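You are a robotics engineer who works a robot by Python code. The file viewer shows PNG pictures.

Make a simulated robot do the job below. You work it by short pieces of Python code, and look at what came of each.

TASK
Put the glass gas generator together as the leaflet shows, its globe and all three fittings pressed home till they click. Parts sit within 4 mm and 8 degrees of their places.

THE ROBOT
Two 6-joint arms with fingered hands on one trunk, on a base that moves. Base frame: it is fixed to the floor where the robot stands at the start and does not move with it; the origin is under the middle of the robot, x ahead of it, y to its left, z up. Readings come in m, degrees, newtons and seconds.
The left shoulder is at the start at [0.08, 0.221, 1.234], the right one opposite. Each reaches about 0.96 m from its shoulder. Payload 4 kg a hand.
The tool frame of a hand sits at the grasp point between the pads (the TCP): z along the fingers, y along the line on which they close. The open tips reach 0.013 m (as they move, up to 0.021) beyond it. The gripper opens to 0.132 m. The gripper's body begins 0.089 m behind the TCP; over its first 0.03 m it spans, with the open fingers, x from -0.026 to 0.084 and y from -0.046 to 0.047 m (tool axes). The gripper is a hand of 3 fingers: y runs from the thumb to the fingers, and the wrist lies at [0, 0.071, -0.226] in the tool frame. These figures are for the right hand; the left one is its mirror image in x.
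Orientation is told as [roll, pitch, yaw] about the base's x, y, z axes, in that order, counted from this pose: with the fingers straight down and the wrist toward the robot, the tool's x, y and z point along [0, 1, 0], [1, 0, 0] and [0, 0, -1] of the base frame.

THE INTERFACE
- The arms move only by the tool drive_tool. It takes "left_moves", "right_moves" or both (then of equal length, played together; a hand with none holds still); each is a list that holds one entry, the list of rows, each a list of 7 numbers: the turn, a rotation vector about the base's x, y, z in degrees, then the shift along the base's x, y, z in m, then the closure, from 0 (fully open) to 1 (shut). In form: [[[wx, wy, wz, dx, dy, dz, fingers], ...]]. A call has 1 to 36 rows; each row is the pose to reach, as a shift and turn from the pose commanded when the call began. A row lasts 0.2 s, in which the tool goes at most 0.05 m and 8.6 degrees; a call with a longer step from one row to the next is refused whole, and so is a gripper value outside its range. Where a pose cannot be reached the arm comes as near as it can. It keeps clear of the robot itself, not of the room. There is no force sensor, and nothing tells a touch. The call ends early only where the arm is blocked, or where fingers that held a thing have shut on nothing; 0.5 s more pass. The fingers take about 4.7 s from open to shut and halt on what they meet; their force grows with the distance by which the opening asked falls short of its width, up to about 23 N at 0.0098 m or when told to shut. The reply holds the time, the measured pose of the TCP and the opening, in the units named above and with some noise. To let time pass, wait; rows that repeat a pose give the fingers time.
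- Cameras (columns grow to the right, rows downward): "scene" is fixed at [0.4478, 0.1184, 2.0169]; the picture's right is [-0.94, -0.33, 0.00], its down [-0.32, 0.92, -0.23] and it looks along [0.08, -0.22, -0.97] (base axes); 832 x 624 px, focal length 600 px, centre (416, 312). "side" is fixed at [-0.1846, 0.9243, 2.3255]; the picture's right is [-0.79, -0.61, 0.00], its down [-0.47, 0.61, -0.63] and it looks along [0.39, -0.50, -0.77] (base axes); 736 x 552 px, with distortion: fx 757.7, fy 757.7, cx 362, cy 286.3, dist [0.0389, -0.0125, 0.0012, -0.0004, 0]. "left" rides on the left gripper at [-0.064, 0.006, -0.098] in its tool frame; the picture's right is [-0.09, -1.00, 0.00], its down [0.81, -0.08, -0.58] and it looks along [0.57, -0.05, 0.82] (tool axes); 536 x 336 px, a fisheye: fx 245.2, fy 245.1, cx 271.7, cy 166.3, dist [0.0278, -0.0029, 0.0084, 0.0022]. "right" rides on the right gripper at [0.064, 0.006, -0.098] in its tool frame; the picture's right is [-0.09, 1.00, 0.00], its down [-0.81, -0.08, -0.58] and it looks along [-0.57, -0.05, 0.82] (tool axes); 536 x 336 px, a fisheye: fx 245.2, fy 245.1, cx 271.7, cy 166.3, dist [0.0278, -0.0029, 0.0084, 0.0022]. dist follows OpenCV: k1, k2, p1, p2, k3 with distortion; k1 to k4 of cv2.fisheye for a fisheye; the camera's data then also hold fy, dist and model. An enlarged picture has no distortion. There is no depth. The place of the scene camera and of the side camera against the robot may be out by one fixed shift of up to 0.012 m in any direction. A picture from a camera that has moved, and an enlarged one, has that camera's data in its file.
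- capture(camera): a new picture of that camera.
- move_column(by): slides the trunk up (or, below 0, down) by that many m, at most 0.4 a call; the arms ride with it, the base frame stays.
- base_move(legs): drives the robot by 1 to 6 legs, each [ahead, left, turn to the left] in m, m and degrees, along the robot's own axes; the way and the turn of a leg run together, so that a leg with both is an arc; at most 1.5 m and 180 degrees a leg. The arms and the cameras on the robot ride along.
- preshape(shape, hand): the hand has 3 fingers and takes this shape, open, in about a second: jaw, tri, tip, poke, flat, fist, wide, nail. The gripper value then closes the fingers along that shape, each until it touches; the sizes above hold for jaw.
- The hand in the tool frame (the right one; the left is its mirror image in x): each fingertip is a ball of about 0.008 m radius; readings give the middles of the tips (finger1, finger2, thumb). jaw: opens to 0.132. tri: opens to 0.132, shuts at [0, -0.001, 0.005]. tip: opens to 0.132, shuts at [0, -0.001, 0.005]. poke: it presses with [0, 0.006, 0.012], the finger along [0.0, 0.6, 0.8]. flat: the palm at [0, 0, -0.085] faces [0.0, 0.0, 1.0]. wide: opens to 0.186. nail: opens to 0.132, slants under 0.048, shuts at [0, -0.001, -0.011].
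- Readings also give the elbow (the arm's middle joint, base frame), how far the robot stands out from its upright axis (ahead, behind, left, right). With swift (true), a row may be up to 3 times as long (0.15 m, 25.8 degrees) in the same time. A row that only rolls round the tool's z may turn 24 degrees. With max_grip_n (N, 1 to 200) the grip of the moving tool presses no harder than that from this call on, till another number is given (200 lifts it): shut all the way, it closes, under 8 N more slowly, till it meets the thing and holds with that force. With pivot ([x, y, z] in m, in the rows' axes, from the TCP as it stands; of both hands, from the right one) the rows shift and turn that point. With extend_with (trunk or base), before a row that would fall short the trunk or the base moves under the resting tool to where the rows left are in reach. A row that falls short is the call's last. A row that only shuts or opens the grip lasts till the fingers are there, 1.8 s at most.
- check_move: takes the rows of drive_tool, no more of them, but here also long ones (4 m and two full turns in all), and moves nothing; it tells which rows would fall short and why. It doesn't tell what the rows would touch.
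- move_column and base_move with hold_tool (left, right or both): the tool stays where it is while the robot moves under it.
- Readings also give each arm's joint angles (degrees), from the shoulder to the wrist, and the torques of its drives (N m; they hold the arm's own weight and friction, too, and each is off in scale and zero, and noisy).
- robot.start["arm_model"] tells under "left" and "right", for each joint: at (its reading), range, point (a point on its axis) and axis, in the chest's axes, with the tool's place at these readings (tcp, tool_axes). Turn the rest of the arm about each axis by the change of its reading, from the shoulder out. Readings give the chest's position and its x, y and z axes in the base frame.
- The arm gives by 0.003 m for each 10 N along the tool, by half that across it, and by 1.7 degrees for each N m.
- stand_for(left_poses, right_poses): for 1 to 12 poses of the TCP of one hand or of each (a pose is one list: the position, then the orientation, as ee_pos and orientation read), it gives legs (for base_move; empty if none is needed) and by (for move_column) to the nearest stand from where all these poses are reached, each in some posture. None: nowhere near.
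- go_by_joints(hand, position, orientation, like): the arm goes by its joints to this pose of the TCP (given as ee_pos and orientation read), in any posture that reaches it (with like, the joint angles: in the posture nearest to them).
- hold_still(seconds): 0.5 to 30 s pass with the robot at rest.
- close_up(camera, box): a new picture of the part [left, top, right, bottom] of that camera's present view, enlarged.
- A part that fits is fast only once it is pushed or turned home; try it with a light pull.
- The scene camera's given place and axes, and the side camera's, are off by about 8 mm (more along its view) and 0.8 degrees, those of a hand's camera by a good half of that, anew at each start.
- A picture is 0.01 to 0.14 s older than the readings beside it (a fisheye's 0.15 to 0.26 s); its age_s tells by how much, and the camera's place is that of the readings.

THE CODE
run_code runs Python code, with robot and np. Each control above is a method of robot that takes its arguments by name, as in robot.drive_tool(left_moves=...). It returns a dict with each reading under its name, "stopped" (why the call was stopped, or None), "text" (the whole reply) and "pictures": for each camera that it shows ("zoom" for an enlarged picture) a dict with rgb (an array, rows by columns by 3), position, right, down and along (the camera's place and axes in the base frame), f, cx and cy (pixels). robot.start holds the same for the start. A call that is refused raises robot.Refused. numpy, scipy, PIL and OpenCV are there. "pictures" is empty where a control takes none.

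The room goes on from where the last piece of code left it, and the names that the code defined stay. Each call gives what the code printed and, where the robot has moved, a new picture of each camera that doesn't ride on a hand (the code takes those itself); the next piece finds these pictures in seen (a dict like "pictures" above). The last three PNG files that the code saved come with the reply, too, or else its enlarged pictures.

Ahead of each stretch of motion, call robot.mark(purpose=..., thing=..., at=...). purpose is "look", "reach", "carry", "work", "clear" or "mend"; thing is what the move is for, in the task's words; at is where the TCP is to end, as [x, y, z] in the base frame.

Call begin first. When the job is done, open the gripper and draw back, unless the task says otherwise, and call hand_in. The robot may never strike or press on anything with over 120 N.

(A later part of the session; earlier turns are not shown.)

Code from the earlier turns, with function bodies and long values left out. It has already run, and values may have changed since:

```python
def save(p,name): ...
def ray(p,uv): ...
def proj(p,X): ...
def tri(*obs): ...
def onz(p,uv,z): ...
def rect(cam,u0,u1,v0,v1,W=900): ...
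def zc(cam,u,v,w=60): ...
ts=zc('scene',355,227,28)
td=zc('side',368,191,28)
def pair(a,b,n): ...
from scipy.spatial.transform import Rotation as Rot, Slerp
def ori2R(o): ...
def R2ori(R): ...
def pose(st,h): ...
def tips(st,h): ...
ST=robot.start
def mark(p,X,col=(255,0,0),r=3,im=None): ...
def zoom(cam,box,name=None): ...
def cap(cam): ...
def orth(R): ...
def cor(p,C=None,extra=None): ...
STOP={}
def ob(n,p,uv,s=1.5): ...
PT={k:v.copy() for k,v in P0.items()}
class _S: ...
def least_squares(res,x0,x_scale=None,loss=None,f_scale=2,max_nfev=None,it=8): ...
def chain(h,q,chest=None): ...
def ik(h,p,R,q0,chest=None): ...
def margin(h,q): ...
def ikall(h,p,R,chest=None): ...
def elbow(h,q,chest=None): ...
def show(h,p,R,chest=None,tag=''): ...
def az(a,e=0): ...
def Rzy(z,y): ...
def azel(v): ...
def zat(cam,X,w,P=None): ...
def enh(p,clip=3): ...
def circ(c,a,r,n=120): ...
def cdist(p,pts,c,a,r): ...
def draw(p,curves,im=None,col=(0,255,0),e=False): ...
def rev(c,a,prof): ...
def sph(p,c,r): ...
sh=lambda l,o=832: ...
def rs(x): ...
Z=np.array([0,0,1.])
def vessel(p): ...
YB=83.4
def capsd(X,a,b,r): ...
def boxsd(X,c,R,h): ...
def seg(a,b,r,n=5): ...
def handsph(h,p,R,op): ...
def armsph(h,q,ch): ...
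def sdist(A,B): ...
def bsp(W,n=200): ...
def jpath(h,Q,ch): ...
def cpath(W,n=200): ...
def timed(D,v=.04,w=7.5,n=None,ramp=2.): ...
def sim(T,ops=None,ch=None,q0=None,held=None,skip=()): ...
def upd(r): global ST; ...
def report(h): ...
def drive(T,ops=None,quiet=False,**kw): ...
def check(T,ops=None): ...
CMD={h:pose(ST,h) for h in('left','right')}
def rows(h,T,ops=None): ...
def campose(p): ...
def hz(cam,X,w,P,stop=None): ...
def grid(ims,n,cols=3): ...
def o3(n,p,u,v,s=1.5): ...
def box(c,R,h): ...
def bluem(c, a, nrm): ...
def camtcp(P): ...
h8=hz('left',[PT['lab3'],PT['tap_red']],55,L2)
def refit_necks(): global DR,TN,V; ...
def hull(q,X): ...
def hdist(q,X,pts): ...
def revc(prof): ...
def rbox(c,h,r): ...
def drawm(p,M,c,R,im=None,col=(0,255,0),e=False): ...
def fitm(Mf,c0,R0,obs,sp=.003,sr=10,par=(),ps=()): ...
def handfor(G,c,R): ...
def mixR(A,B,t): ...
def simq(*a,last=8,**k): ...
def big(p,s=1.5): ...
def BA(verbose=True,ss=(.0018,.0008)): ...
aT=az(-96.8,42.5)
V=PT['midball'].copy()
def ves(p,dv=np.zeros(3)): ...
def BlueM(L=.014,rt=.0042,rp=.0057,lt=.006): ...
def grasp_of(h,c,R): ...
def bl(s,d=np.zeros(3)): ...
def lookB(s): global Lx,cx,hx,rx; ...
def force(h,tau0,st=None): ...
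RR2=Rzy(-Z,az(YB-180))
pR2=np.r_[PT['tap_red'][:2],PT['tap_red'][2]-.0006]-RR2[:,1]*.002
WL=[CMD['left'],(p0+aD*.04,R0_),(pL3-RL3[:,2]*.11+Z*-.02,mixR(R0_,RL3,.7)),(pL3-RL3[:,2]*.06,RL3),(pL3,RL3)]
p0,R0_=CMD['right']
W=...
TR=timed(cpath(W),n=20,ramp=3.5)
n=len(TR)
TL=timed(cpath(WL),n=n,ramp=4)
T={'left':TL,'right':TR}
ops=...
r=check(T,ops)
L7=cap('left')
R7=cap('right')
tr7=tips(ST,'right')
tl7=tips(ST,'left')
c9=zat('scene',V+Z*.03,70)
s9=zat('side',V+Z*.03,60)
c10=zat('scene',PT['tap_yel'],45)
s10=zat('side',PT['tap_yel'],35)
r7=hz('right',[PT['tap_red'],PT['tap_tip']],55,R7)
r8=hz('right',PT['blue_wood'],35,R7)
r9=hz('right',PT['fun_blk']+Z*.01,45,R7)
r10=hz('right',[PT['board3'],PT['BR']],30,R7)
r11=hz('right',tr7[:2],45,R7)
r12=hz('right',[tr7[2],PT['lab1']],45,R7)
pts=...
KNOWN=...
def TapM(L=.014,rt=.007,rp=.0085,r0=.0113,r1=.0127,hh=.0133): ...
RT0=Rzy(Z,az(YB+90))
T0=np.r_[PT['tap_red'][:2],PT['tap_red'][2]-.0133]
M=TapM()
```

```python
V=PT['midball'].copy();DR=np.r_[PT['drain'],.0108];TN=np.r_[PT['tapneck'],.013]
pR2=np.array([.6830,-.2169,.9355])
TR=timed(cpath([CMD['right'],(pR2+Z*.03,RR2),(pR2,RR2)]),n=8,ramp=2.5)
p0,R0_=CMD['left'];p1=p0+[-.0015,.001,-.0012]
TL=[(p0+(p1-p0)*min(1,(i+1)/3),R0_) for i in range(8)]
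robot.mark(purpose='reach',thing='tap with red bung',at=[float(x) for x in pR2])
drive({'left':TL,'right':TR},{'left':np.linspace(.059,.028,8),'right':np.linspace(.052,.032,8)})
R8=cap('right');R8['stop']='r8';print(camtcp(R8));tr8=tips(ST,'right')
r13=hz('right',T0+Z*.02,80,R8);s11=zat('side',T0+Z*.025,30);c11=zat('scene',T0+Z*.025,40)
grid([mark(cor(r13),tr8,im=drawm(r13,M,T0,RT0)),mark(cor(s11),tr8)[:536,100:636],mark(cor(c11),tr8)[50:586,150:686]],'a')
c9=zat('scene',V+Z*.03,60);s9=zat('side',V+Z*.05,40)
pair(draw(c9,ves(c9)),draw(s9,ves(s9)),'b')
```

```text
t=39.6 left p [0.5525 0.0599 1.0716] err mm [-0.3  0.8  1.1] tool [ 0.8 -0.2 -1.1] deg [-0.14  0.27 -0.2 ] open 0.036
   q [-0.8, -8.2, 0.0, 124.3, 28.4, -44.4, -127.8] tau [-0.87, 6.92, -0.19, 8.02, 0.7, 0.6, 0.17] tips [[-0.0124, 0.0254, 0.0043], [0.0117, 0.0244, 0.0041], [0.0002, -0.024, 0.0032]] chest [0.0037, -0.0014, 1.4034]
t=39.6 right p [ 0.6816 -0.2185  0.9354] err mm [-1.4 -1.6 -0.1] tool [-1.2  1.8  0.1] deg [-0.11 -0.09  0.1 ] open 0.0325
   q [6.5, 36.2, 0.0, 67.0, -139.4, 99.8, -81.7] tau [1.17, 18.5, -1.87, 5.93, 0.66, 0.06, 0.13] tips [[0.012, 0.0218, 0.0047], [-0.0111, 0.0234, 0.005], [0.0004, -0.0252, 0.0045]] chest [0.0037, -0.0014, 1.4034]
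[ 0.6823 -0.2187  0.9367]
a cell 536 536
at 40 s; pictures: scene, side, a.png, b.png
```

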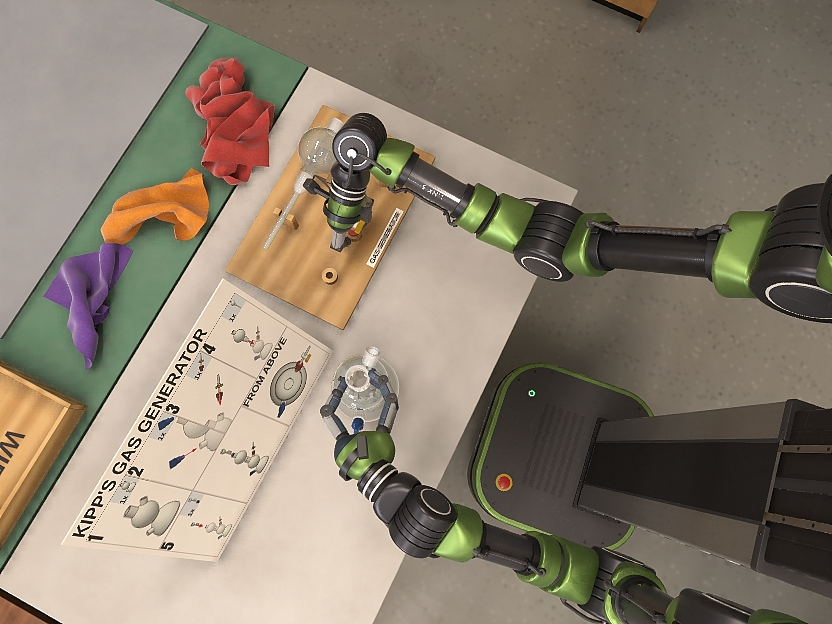

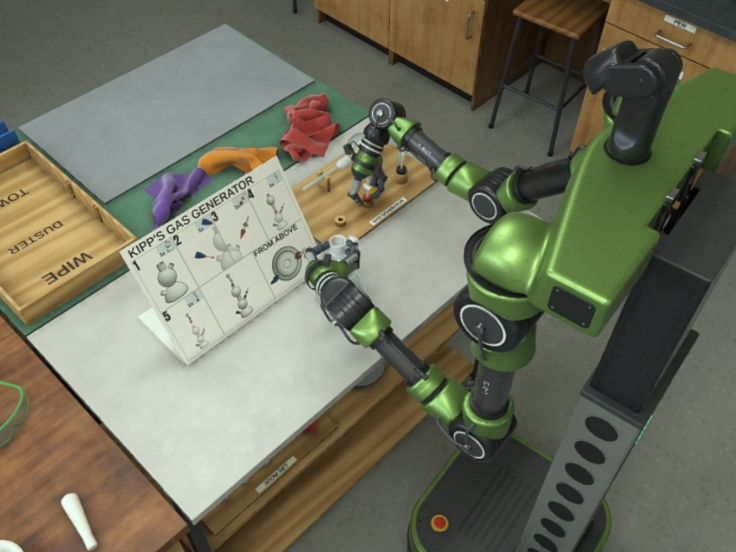

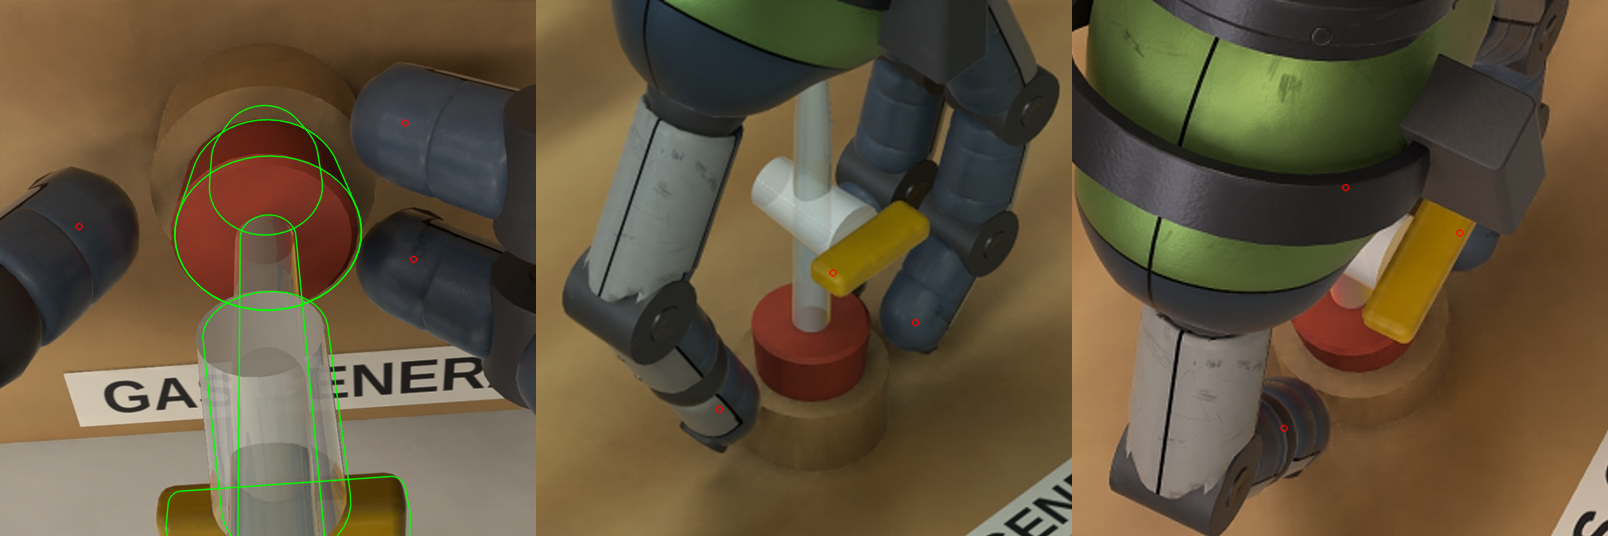

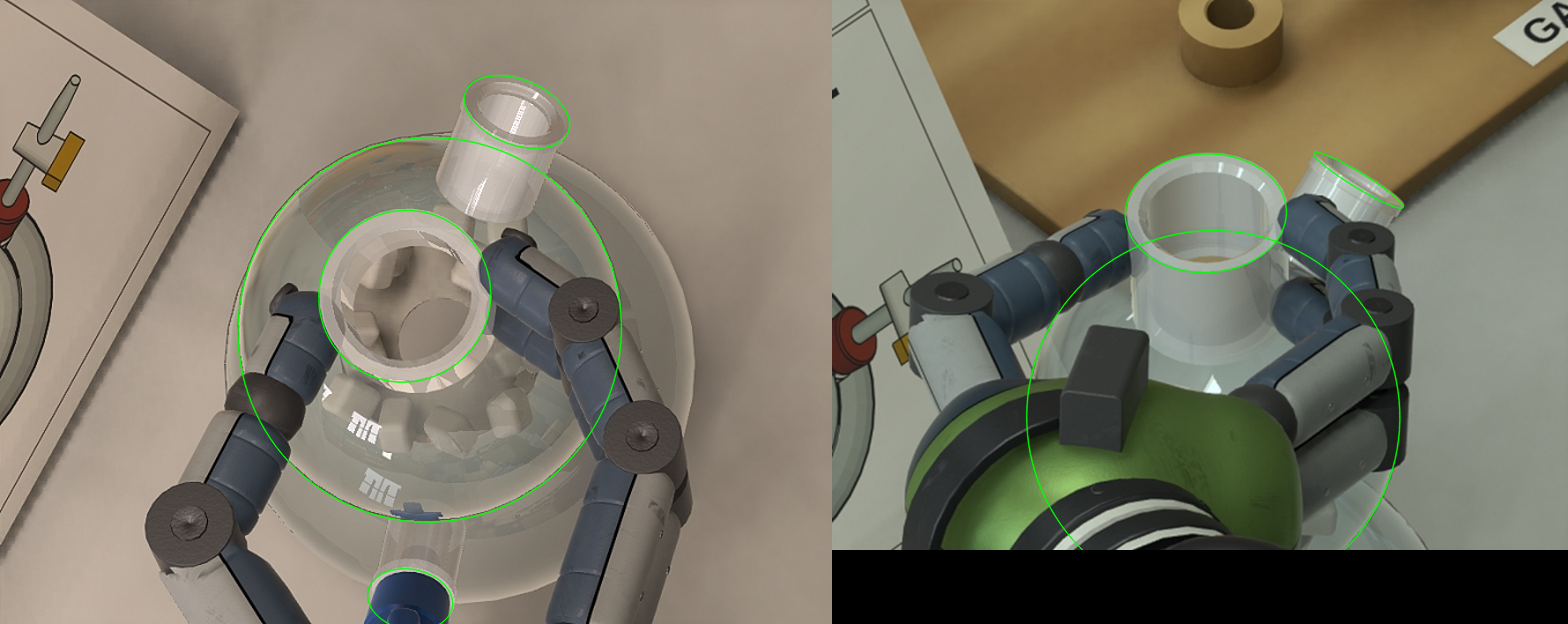

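```python
pR2=pR2+[-.0002,-.0004,.0018]
drive({'right':[(pR2,RR2)]*3},{'right':[.028,.02,.009]})
R9=cap('right');R9['stop']='r9';print(camtcp(R9));tr9=tips(ST,'right')
r14=hz('right',T0+Z*.04,100,R9);s12=zat('side',T0+Z*.025,30);c12=zat('scene',T0+Z*.025,40)
grid([drawm(r14,M,T0,RT0),drawm(s12,M,T0,RT0)[:536,100:636],drawm(c12,M,T0,RT0)[50:586,150:686]],'a')
```

```text
t=41.9 right p [ 0.6829 -0.2201  0.9386] err mm [ 0.1 -2.8  1.3] tool [ 0.4  2.8 -1.3] deg [-0.22 -0.18  0.  ] open 0.0208
   q [6.5, 36.3, 0.0, 67.1, -139.4, 100.0, -81.5] tau [-1.23, 18.0, -1.66, 5.64, 1.25, 0.16, 0.29] tips [[0.0121, 0.0168, 0.0041], [-0.0111, 0.0181, 0.0043], [0.0001, -0.014, 0.0022]] chest [0.0035, -0.0016, 1.4034]
[ 0.682  -0.2202  0.9392]
a cell 536 536
at 42 s; pictures: scene, side, a.png
```

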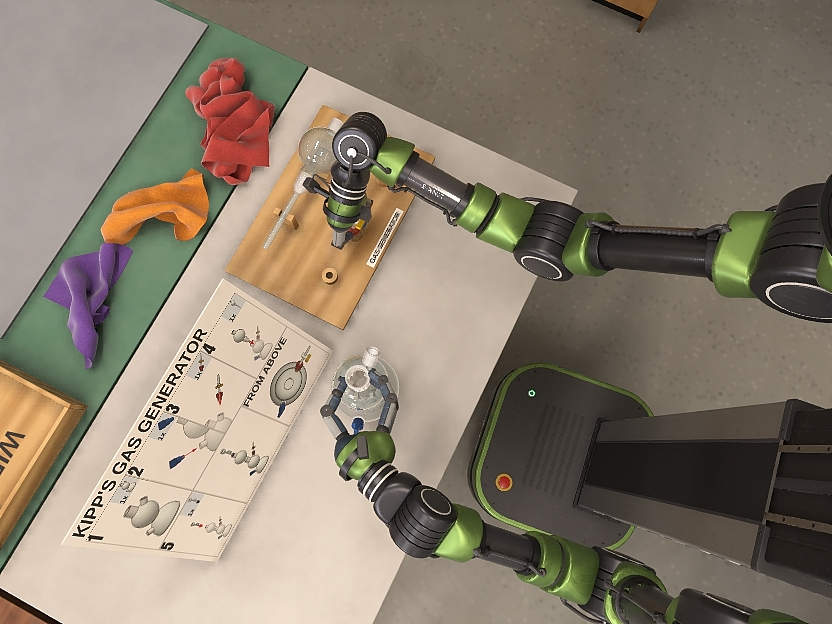

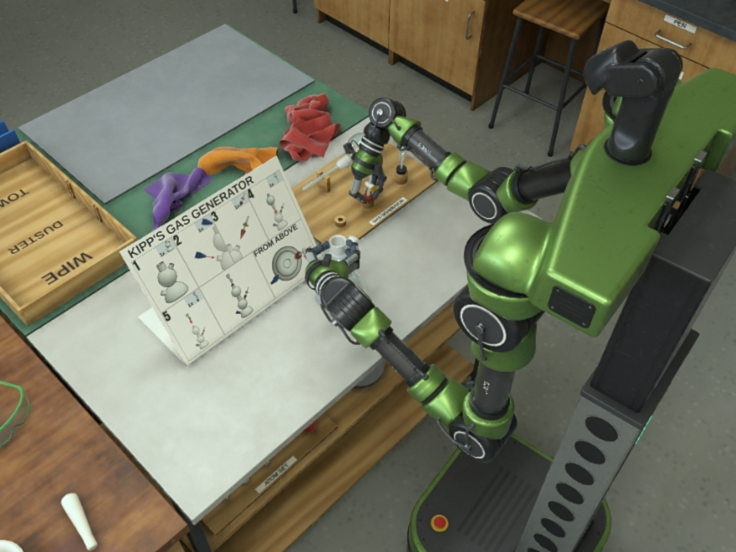

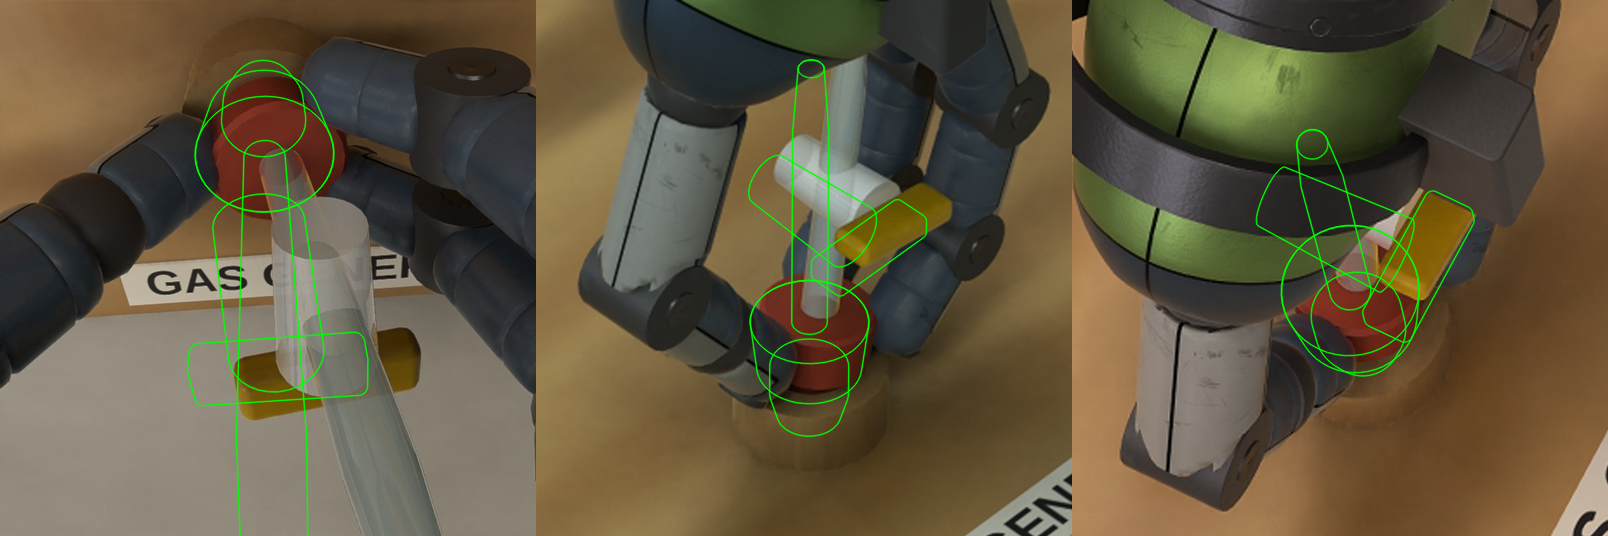

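```python
robot.mark(purpose='carry',thing='tap with red bung',at=[float(x) for x in TN[:3]+aT*.013])
yb=az(YB)
drive({'right':[(pR2+yb*a+Z*d,RR2) for a,d in[(.002,0.0),(.003,.002),(.003,.007),(.003,.014),(.003,.025),(.003,.038),(.003,.045)]]})
R10=cap('right');R10['stop']='r10';print(camtcp(R10))
T1=T0+Z*.046
r15=hz('right',T1+Z*.05,110,R10);s13=zat('side',T1+Z*.025,30);c13=zat('scene',T1+Z*.025,40)
grid([r15,s13['rgb'][:536,100:636],c13['rgb'][50:586,150:686]],'a')
```

```text
t=43.8 right p [ 0.6823 -0.2142  0.9821] err mm [-0.8  0.1 -0.2] tool [-0.9 -0.   0.2] deg [-0.12 -0.19  0.1 ] open 0.019
   q [6.2, 37.6, 0.0, 72.3, -138.4, 104.7, -76.9] tau [0.31, 18.87, -1.82, 5.49, 0.69, 0.11, 0.14] tips [[0.0114, 0.0157, 0.0035], [-0.0123, 0.0174, 0.0048], [-0.0003, -0.0167, 0.0028]] chest [0.0036, -0.0013, 1.4034]
[ 0.6827 -0.2162  0.9832]
a cell 536 536
at 44 s; pictures: scene, side, a.png
```

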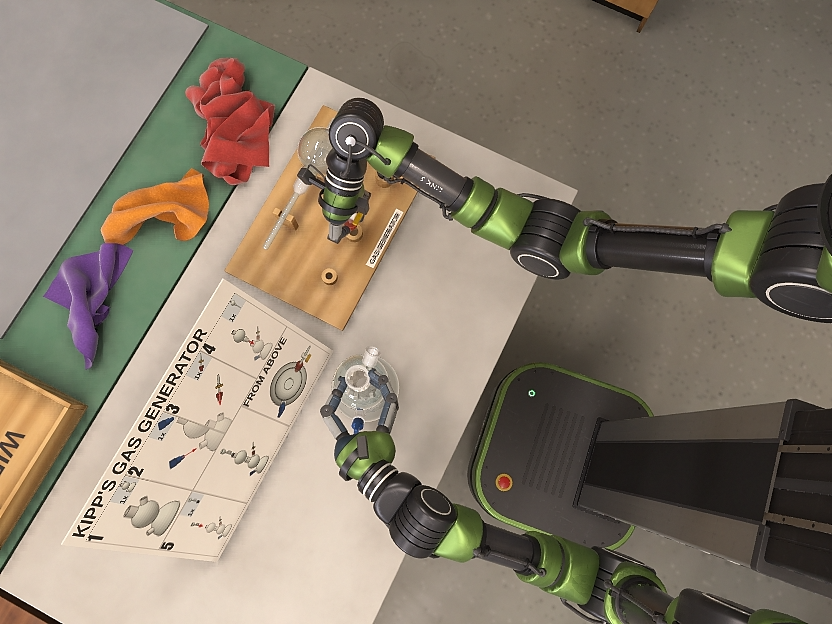

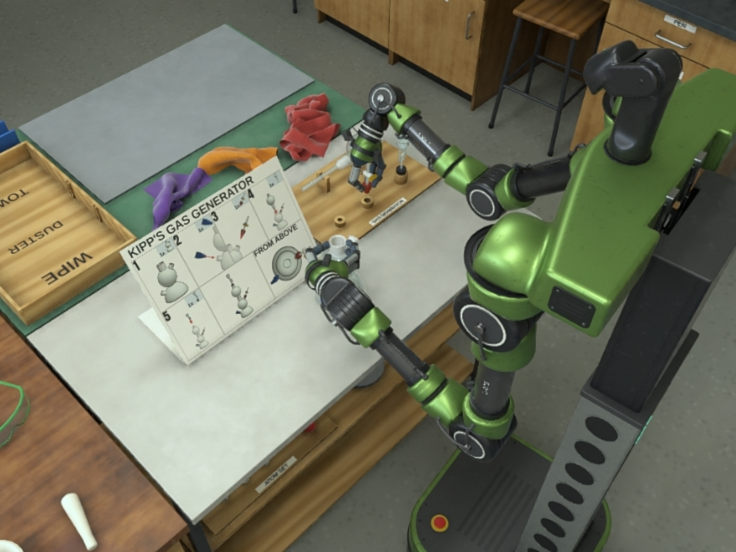

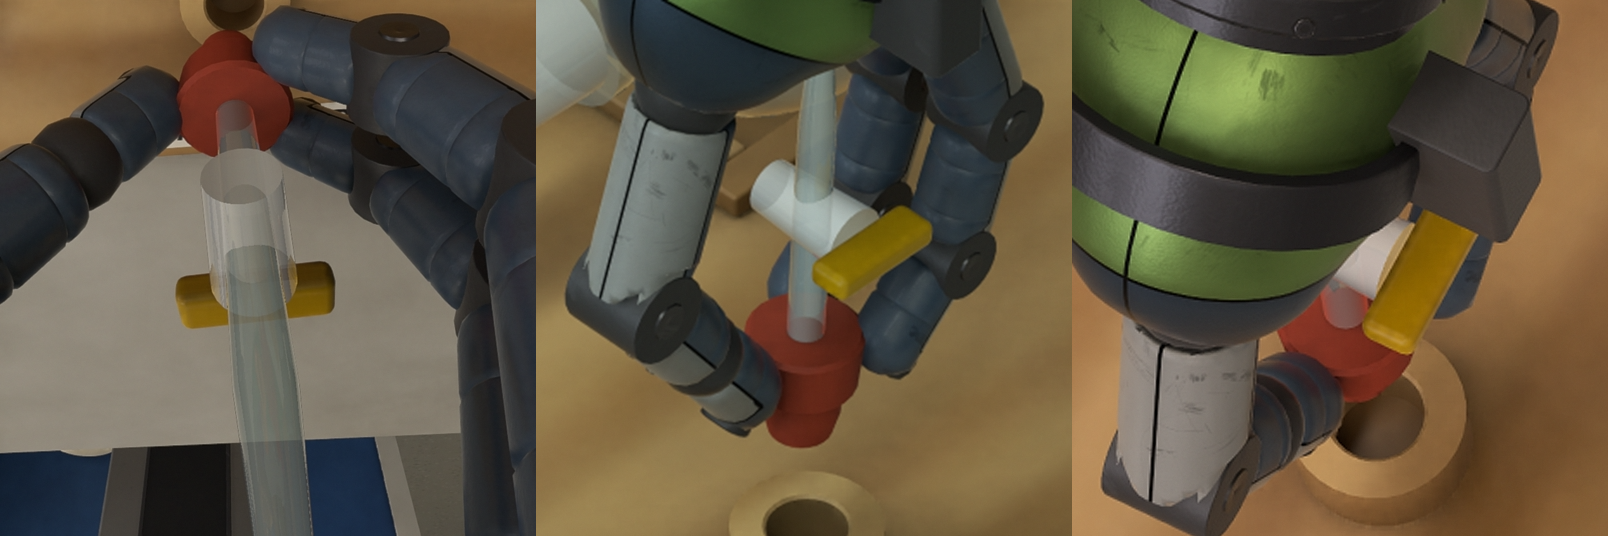

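```python
def off(l,du,dv=0): return [(u+du,v+dv) for u,v in l]
obsT=[(r15,'cap',[(178,100),(293,103),(190,58),(195,145),(280,138)]),(r15,'plug',[(230,30)]),(r15,'tube',[(233,380),(245,480),(252,534),(297,385),(305,470),(311,534),(217,135),(256,135)]),(r15,'yel',[(176,295),(335,290),(200,327),(320,315),(195,275),(315,262)]),(r15,'bar',[(240,149),(201,178),(282,175)]),
(s13,'cap',off([(745,330),(863,335),(858,385),(775,299)],-436)),(s13,'plug',off([(800,447),(769,432),(832,433),(840,412)],-436)),(s13,'yel',off([(813,268),(835,296),(932,233),(903,206),(885,267),(860,234)],-436)),(s13,'bar',off([(751,195),(780,160)],-436)),(s13,'tube',off([(801,115),(837,115),(797,160)],-436)),
(c13,'yel',off([(1363,328),(1405,354),(1445,290),(1395,265)],-922,50)),(c13,'cap',off([(1277,335)],-922,50)),(c13,'plug',off([(1365,402),(1395,388)],-922,50))]
c,R,M=fitm(TapM,T1+yb*.003,RT0,obsT,sp=.003,sr=6,par=[.014,.007,.0085],ps=[.002,.001,.0005])
grid([drawm(r15,M,c,R),drawm(s13,M,c,R)[:536,100:636],drawm(c13,M,c,R)[50:586,150:686]],'a')
MT=M;GT=grasp_of('right',c,R);print(GT)
aT=az(-96.7,42.6);RTN=Rzy(aT,az(173.3))
def tp(s,d=np.zeros(3)): return handfor(GT,TN[:3]+aT*s+d,RTN)
pre=tp(.04)
_hs=handsph
def handsph(h,p,R,op): return np.vstack([_hs(h,p,R,op),np.r_[p+R@[-.042 if h=='right' else .042,0,-.115],.02]])
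W=[CMD['right'],(CMD['right'][0]+[-.005,0,.06],mixR(RR2,pre[1],.2)),([.62,-.16,1.11],mixR(RR2,pre[1],.75)),(pre[0]+aT*.05,pre[1]),pre]
TR=timed(cpath(W),v=.03,w=6,ramp=2.5)
sim({'right':TR},held={'right':[[0,0,.008,.013],[0,0,.02,.008]]},skip=('tap',));check({'right':TR})
```

```text
fit c [ 0.6809 -0.2174  0.9696] axis [-109.2   87.7] par [0.0114 0.0078 0.0085] rms 1.15 sd mm [0.13 0.12 0.12] deg [0.1 0.2 0.3]
a cell 536 536
(array([-0.0018,  0.0033,  0.0127]), array([[-0.0093, -0.9999, -0.0089],
       [-0.9992,  0.0089,  0.0396],
       [-0.0396,  0.0092, -0.9992]]))
 0 r [ 0.683 -0.214  0.988] [   6   38   72 -137  105  -77] m10 board 51 | arms 238
 1 r [ 0.68  -0.213  1.005] [   7   38   74 -134  106  -75] m9 funnel 68 | arms 242
 2 r [ 0.672 -0.207  1.032] [   9   38   78 -127  108  -71] m7 funnel 71 | arms 236
 3 r [ 0.66  -0.196  1.055] [  10   37   82 -120  108  -68] m7 funnel 82 | arms 225
 4 r [ 0.645 -0.182  1.073] [  11   35   86 -114  108  -64] m7 funnel 99 | arms 213
 5 r [ 0.628 -0.164  1.089] [  11   32   91 -108  106  -60] m9 funnel 120 | arms 192
 6 r [ 0.61  -0.145  1.101] [  11   29   95 -103  104  -57] m11 table 120 | arms 168
 7 r [ 0.591 -0.125  1.111] [ 11  26 100 -99 101 -55] m14 table 111 | arms 144
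 8 r [ 0.573 -0.102  1.117] [  9  23 104 -97  98 -54] m17 vessel 89 | arms 120
 9 r [ 0.558 -0.078  1.117] [  7  19 107 -95  95 -53] m20 vessel 66 | arms 91
10 r [ 0.548 -0.052  1.109] [  5  17 108 -95  92 -54] m23 vessel 40 | arms 62
11 r [ 0.546 -0.037  1.1  ] [  3  15 108 -96  90 -56] m25 vessel 22 | arms 47
12 r [ 0.546 -0.033  1.096] [  3  15 108 -96  89 -56] m26 vessel 17 | arms 43
every row is in reach
right fingertips at the last pose, as now bent (base frame): [[0.556, -0.044, 1.083], [0.532, -0.041, 1.082], [0.547, -0.021, 1.106]]
at 44 s; pictures: scene, side, a.png
```

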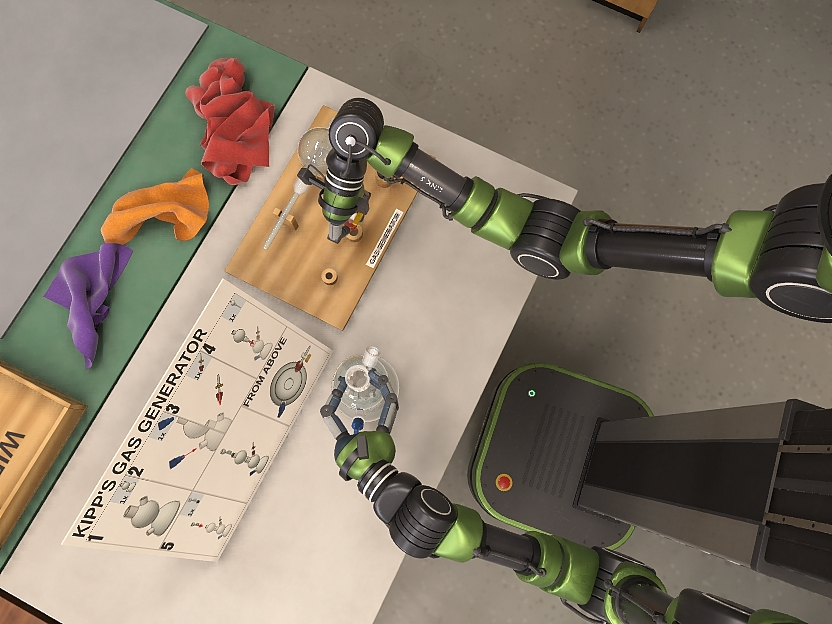

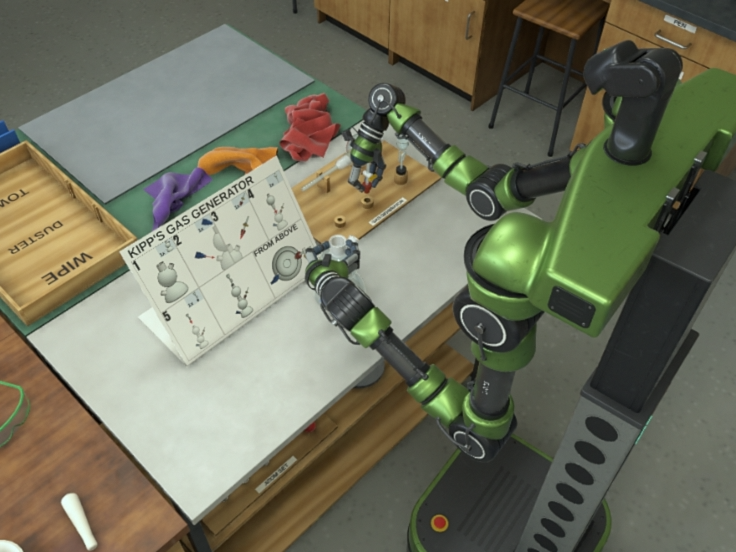

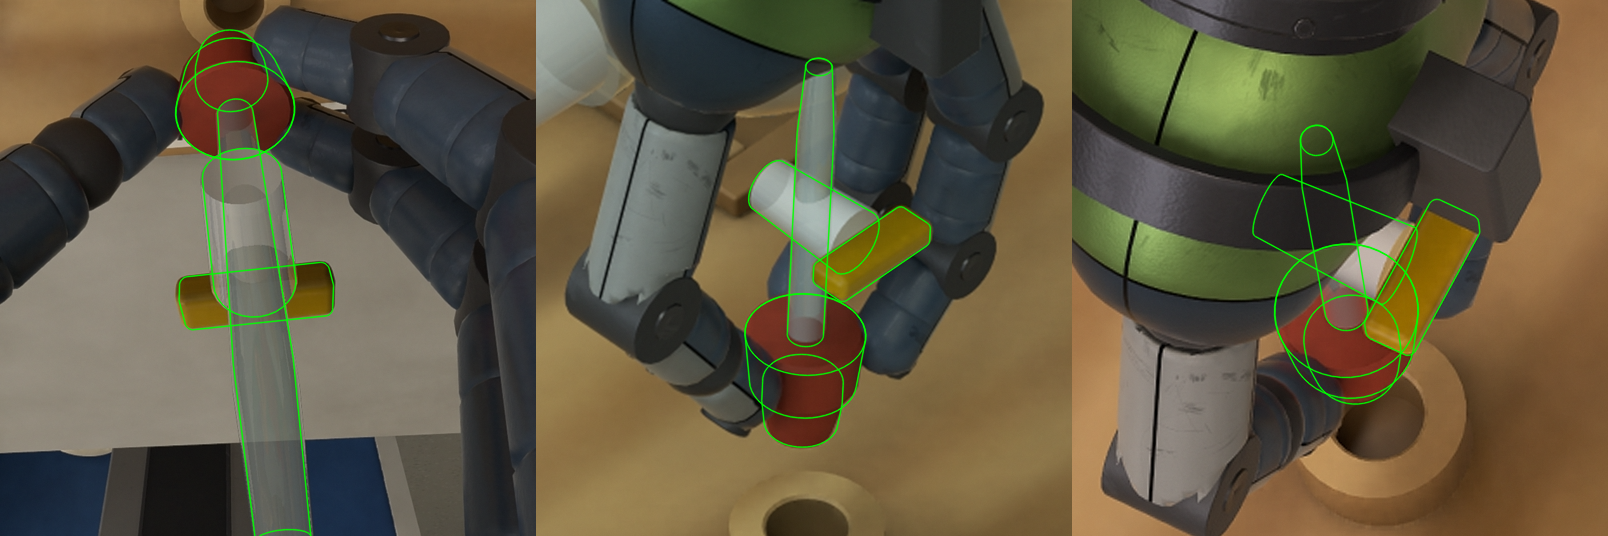

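```python
pre=tp(.03)
W[-2]=(pre[0]+aT*.055,pre[1]);W[-1]=pre
TR=timed(cpath(W),v=.03,w=6,ramp=3)
drive({'right':TR})
R11=cap('right');L11=cap('left');print(camtcp(R11))
T1=TN[:3]+aT*.03
r16=hz('right',T1+aT*.03,120,R11);r17=hz('right',TN[:3]+aT*.012,55,R11);s14=zat('side',T1+aT*.01,36);c14=zat('scene',T1,50);h16=hz('left',TN[:3]+aT*.02,40,L11)
ims=[draw(p,ves(p)[1:3],im=drawm(p,MT,T1,RTN),col=(255,255,0)) for p in(r17,s14,c14)]
grid([r17,s14['rgb'][:536,100:636],c14['rgb'][50:586,150:686],ims[0],ims[1][:536,100:636],ims[2][50:586,150:686]],'a')
grid([r16,h16,draw(h16,ves(h16)[1:3],im=drawm(h16,MT,T1,RTN),col=(255,255,0))],'b')
```

```text
t=47.1 right p [ 0.5459 -0.0258  1.0898] err mm [-1.4 -0.1  0.7] tool [-1.4 -0.3 -0.6] deg [-0.04 -0.1  -0.18] open 0.0201
   q [1.8, 14.5, 0.0, 107.8, -96.8, 88.5, -56.9] tau [0.31, 12.16, -1.74, 4.98, 0.94, -0.43, 0.05] tips [[0.0114, 0.0157, 0.0035], [-0.0123, 0.0174, 0.0048], [-0.0003, -0.0167, 0.0028]] chest [0.0029, -0.001, 1.4043]
[ 0.5453 -0.026   1.0911]
a cell 536 536
b cell 536 536
at 47 s; pictures: scene, side, a.png, b.png
```

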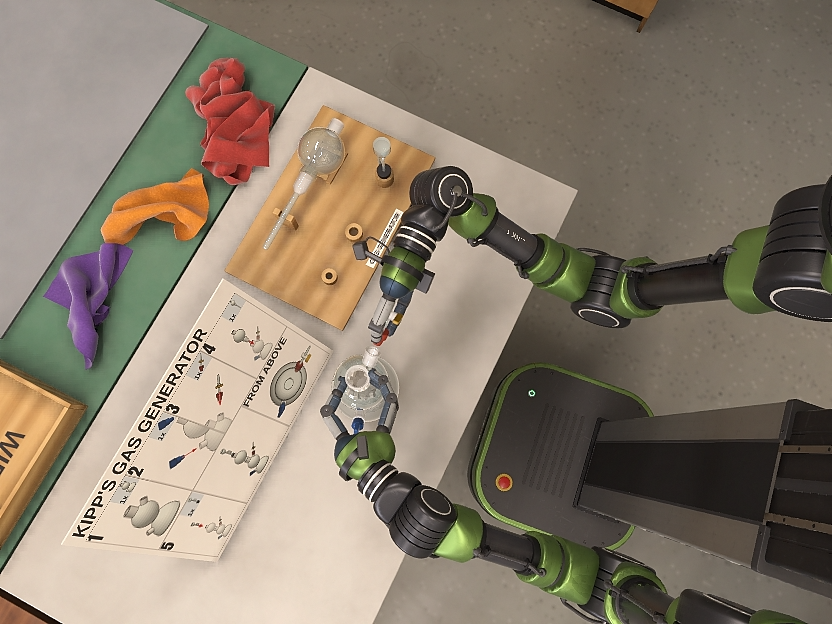

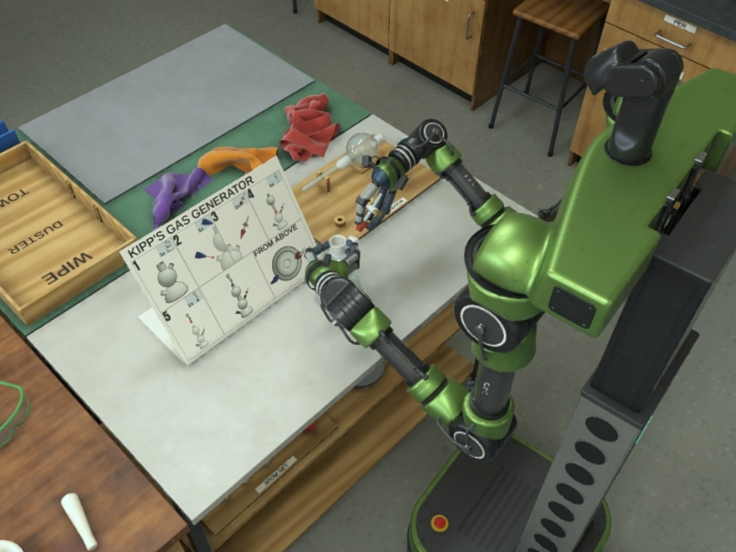

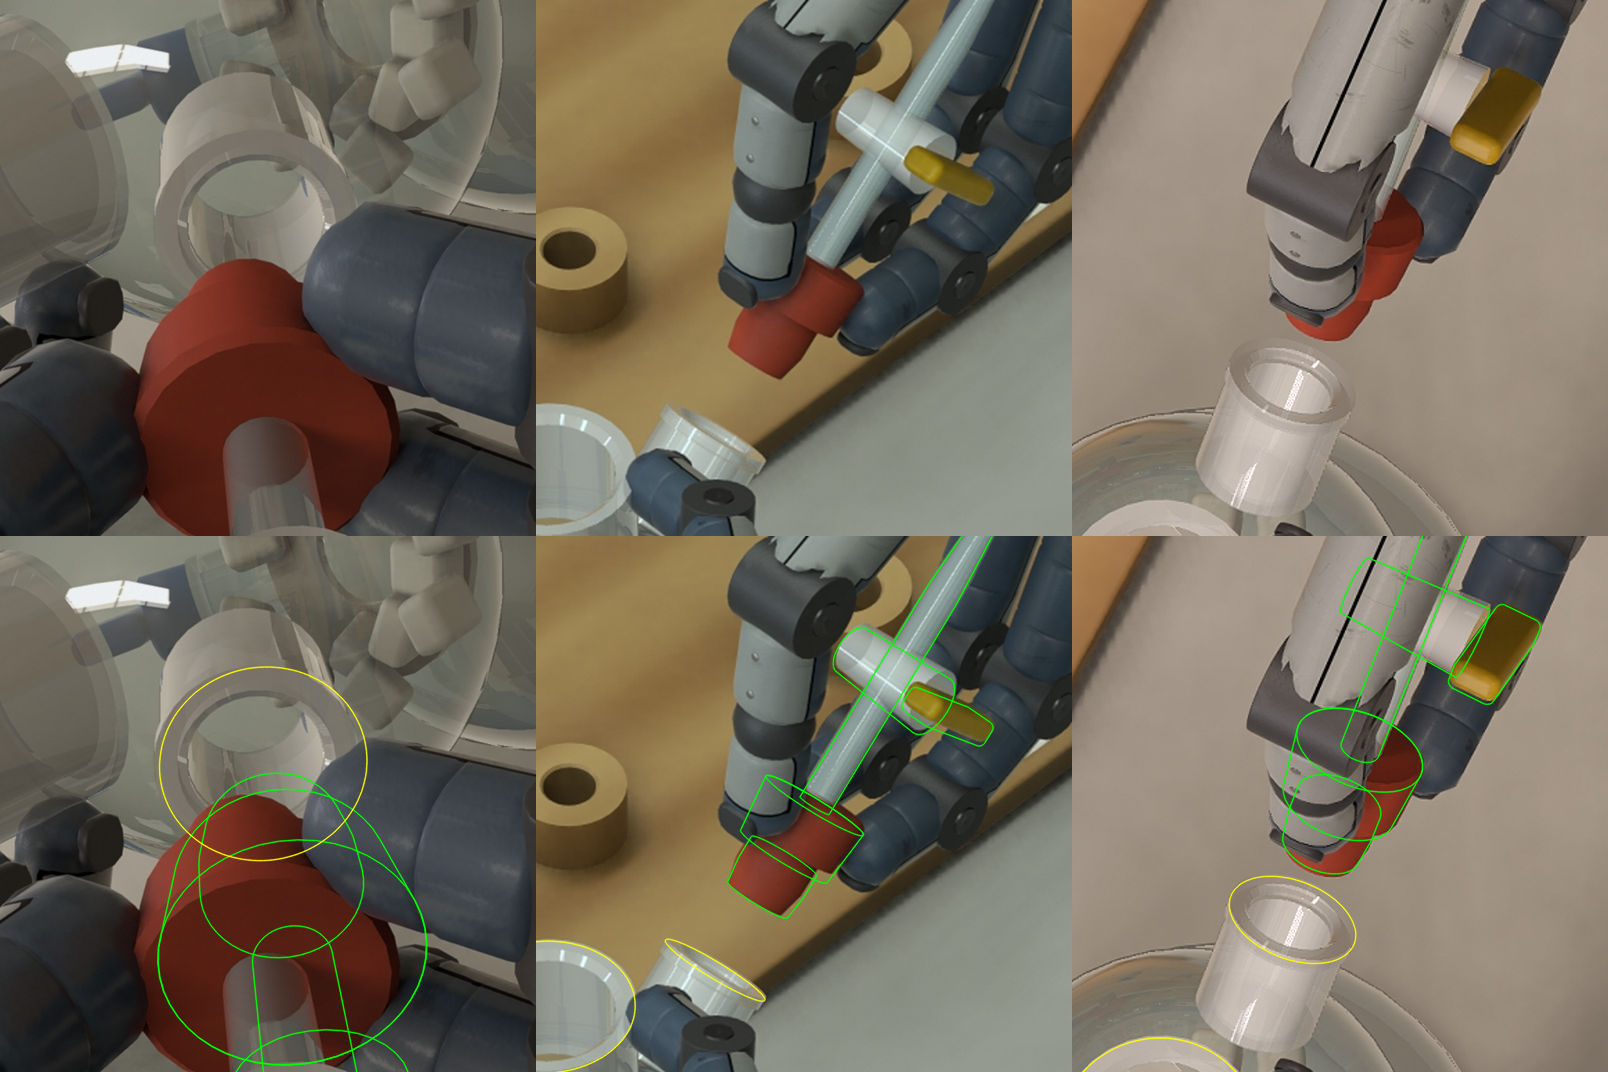

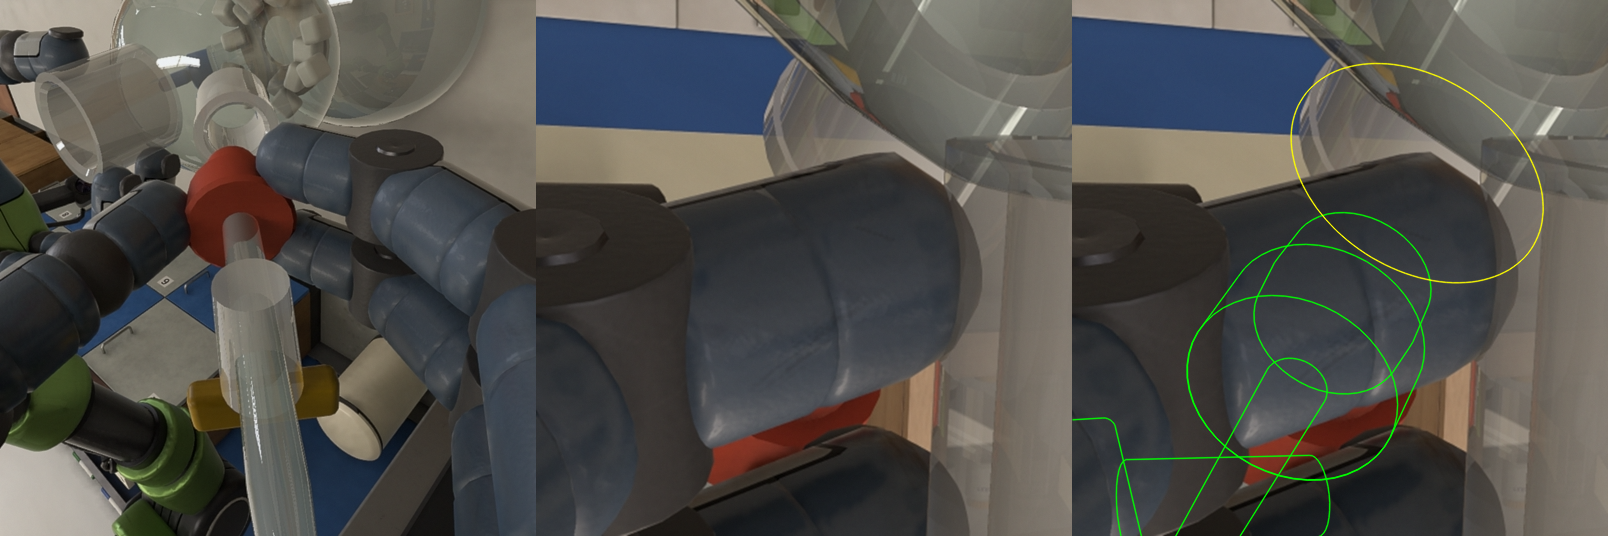

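```python
def fixcam(pics,name,terms):
    def rs(x):
        return np.concatenate([cdist(cor(p,None,x),pts,c,a,r)/s for p,pts,c,a,r,s in terms]+[x[:3]/.002,x[3:]/.001])
    x=least_squares(rs,np.zeros(6)).x;STOP[name]=x
    for p in pics: p['stop']=name
    print(name,np.degrees(x[:3]).round(2),(x[3:]*1000).round(1),'res',rs(x)[:-6].round(1))
fixcam([r16,r17],'r11',[(r17,[(156,230),(165,185),(200,147),(260,130),(320,148),(352,190),(165,272),(182,297)],TN[:3],aT,.013,2)])
obsT=[(r17,'cap',[(134,430),(399,430),(150,345),(175,310),(165,520),(370,502)],2.5),(r17,'rim',[(268,342),(200,360)],2.5),(r17,'plug',[(245,258),(210,270),(285,271)],2.5),
(r16,'tube',[(243,480),(249,534),(312,500),(222,245),(260,245)]),(r16,'yel',[(187,400),(339,388),(210,431),(325,418)]),(r16,'bar',[(250,258),(211,285),(288,283)]),
(s14,'cap',off([(863,294),(850,317),(830,338)],-436)),(s14,'plug',off([(729,347),(755,366),(782,378),(800,352),(742,317)],-436)),(s14,'yel',off([(904,160),(920,147),(994,187),(984,205),(945,192)],-436)),(s14,'bar',off([(836,120),(862,87)],-436)),(s14,'tube',off([(820,220),(851,235),(935,35),(962,55)],-436)),
(c14,'yel',off([(1451,137),(1485,164),(1541,90),(1505,68),(1520,135)],-922,50)),(c14,'cap',off([(1423,230),(1405,280),(1375,300)],-922,50)),(c14,'plug',off([(1332,341),(1360,328),(1295,328)],-922,50))]
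c,R,M=fitm(TapM,T1,RTN,obsT,sp=.003,sr=6,par=[.013,.007,.0085,.0111,.0125,.013],ps=[.002,.001,.0005,.0003,.0003,.0005])
grid([drawm(r17,M,c,R),drawm(s14,M,c,R)[:536,100:636],drawm(c14,M,c,R)[50:586,150:686]],'a')
print('in neck frame mm',RTN.T@(c-TN[:3])*1000,'rot',np.degrees(Rot.from_matrix(RTN.T@R).as_rotvec()),RTN[:,0])
```

```text
r11 [0.   0.02 0.  ] [ 0.6  0.1 -0.3] res [-1.1  0.2  0.4  0.1  0.1 -0.9 -0.3  0.6]
fit c [ 0.545  -0.0185  1.0808] axis [-96.4  41.9] par [0.0129 0.0069 0.0079 0.0112 0.0122 0.0147] rms 1.38 sd mm [0.09 0.12 0.12] deg [0.1 0.3 0.3]
a cell 536 536
in neck frame mm [ 2.4262  1.1199 31.7879] rot [ 0.2372 -0.6713 -0.5992] [0.079  0.6723 0.7361]
at 47 s; pictures: a.png
```

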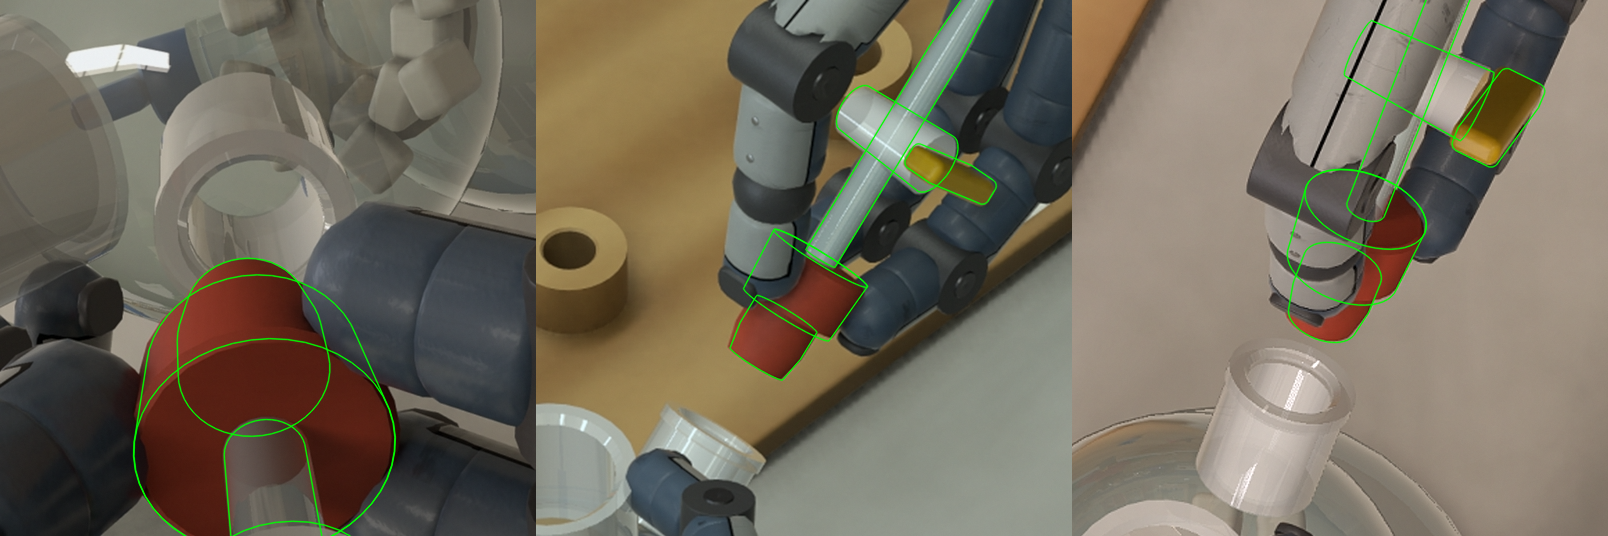

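```python
MT=TapM(.013,.0069,.008,.0111,.0124,.0135)
GT=grasp_of('right',TN[:3]+RTN@np.array([.0021,.0008,.0317]),R)
drive({'right':[tp(s) for s in(.028,.022,.016,.0125,.011)]})
def lookT(s):
    global Rx,cx,sx,rx
    Rx=cap('right');cc=TN[:3]+aT*s
    rx=hz('right',TN[:3]+aT*(s*.5+.005),55,Rx);sx=zat('side',TN[:3]+aT*.012,24);cx=zat('scene',TN[:3]+aT*.008,30)
    ims=[draw(p,ves(p)[1:3],im=drawm(p,{k:MT[k] for k in('cap','yel','tube')},cc,RTN),col=(255,255,0)) for p in(rx,sx,cx)]
    grid([rx,sx['rgb'][:536,100:636],cx['rgb'][50:586,150:686],ims[0],ims[1][:536,100:636],ims[2][50:586,150:686]],'a')
lookT(.011)
```

```text
t=48.3 right p [ 0.5478 -0.0131  1.0758] err mm [-1.8 -1.1  2.1] tool [-1.7 -0.6 -2.4] deg [0.18 0.27 0.18] open 0.0201
   q [0.0, 14.1, 0.0, 105.8, -97.8, 87.3, -59.2] tau [0.43, 11.83, -2.13, 5.22, 0.91, -0.41, 0.11] tips [[0.0114, 0.0157, 0.0035], [-0.0123, 0.0174, 0.0048], [-0.0003, -0.0167, 0.0028]] chest [0.0029, -0.0009, 1.4043]
a cell 536 536
at 48 s; pictures: scene, side, a.png
```

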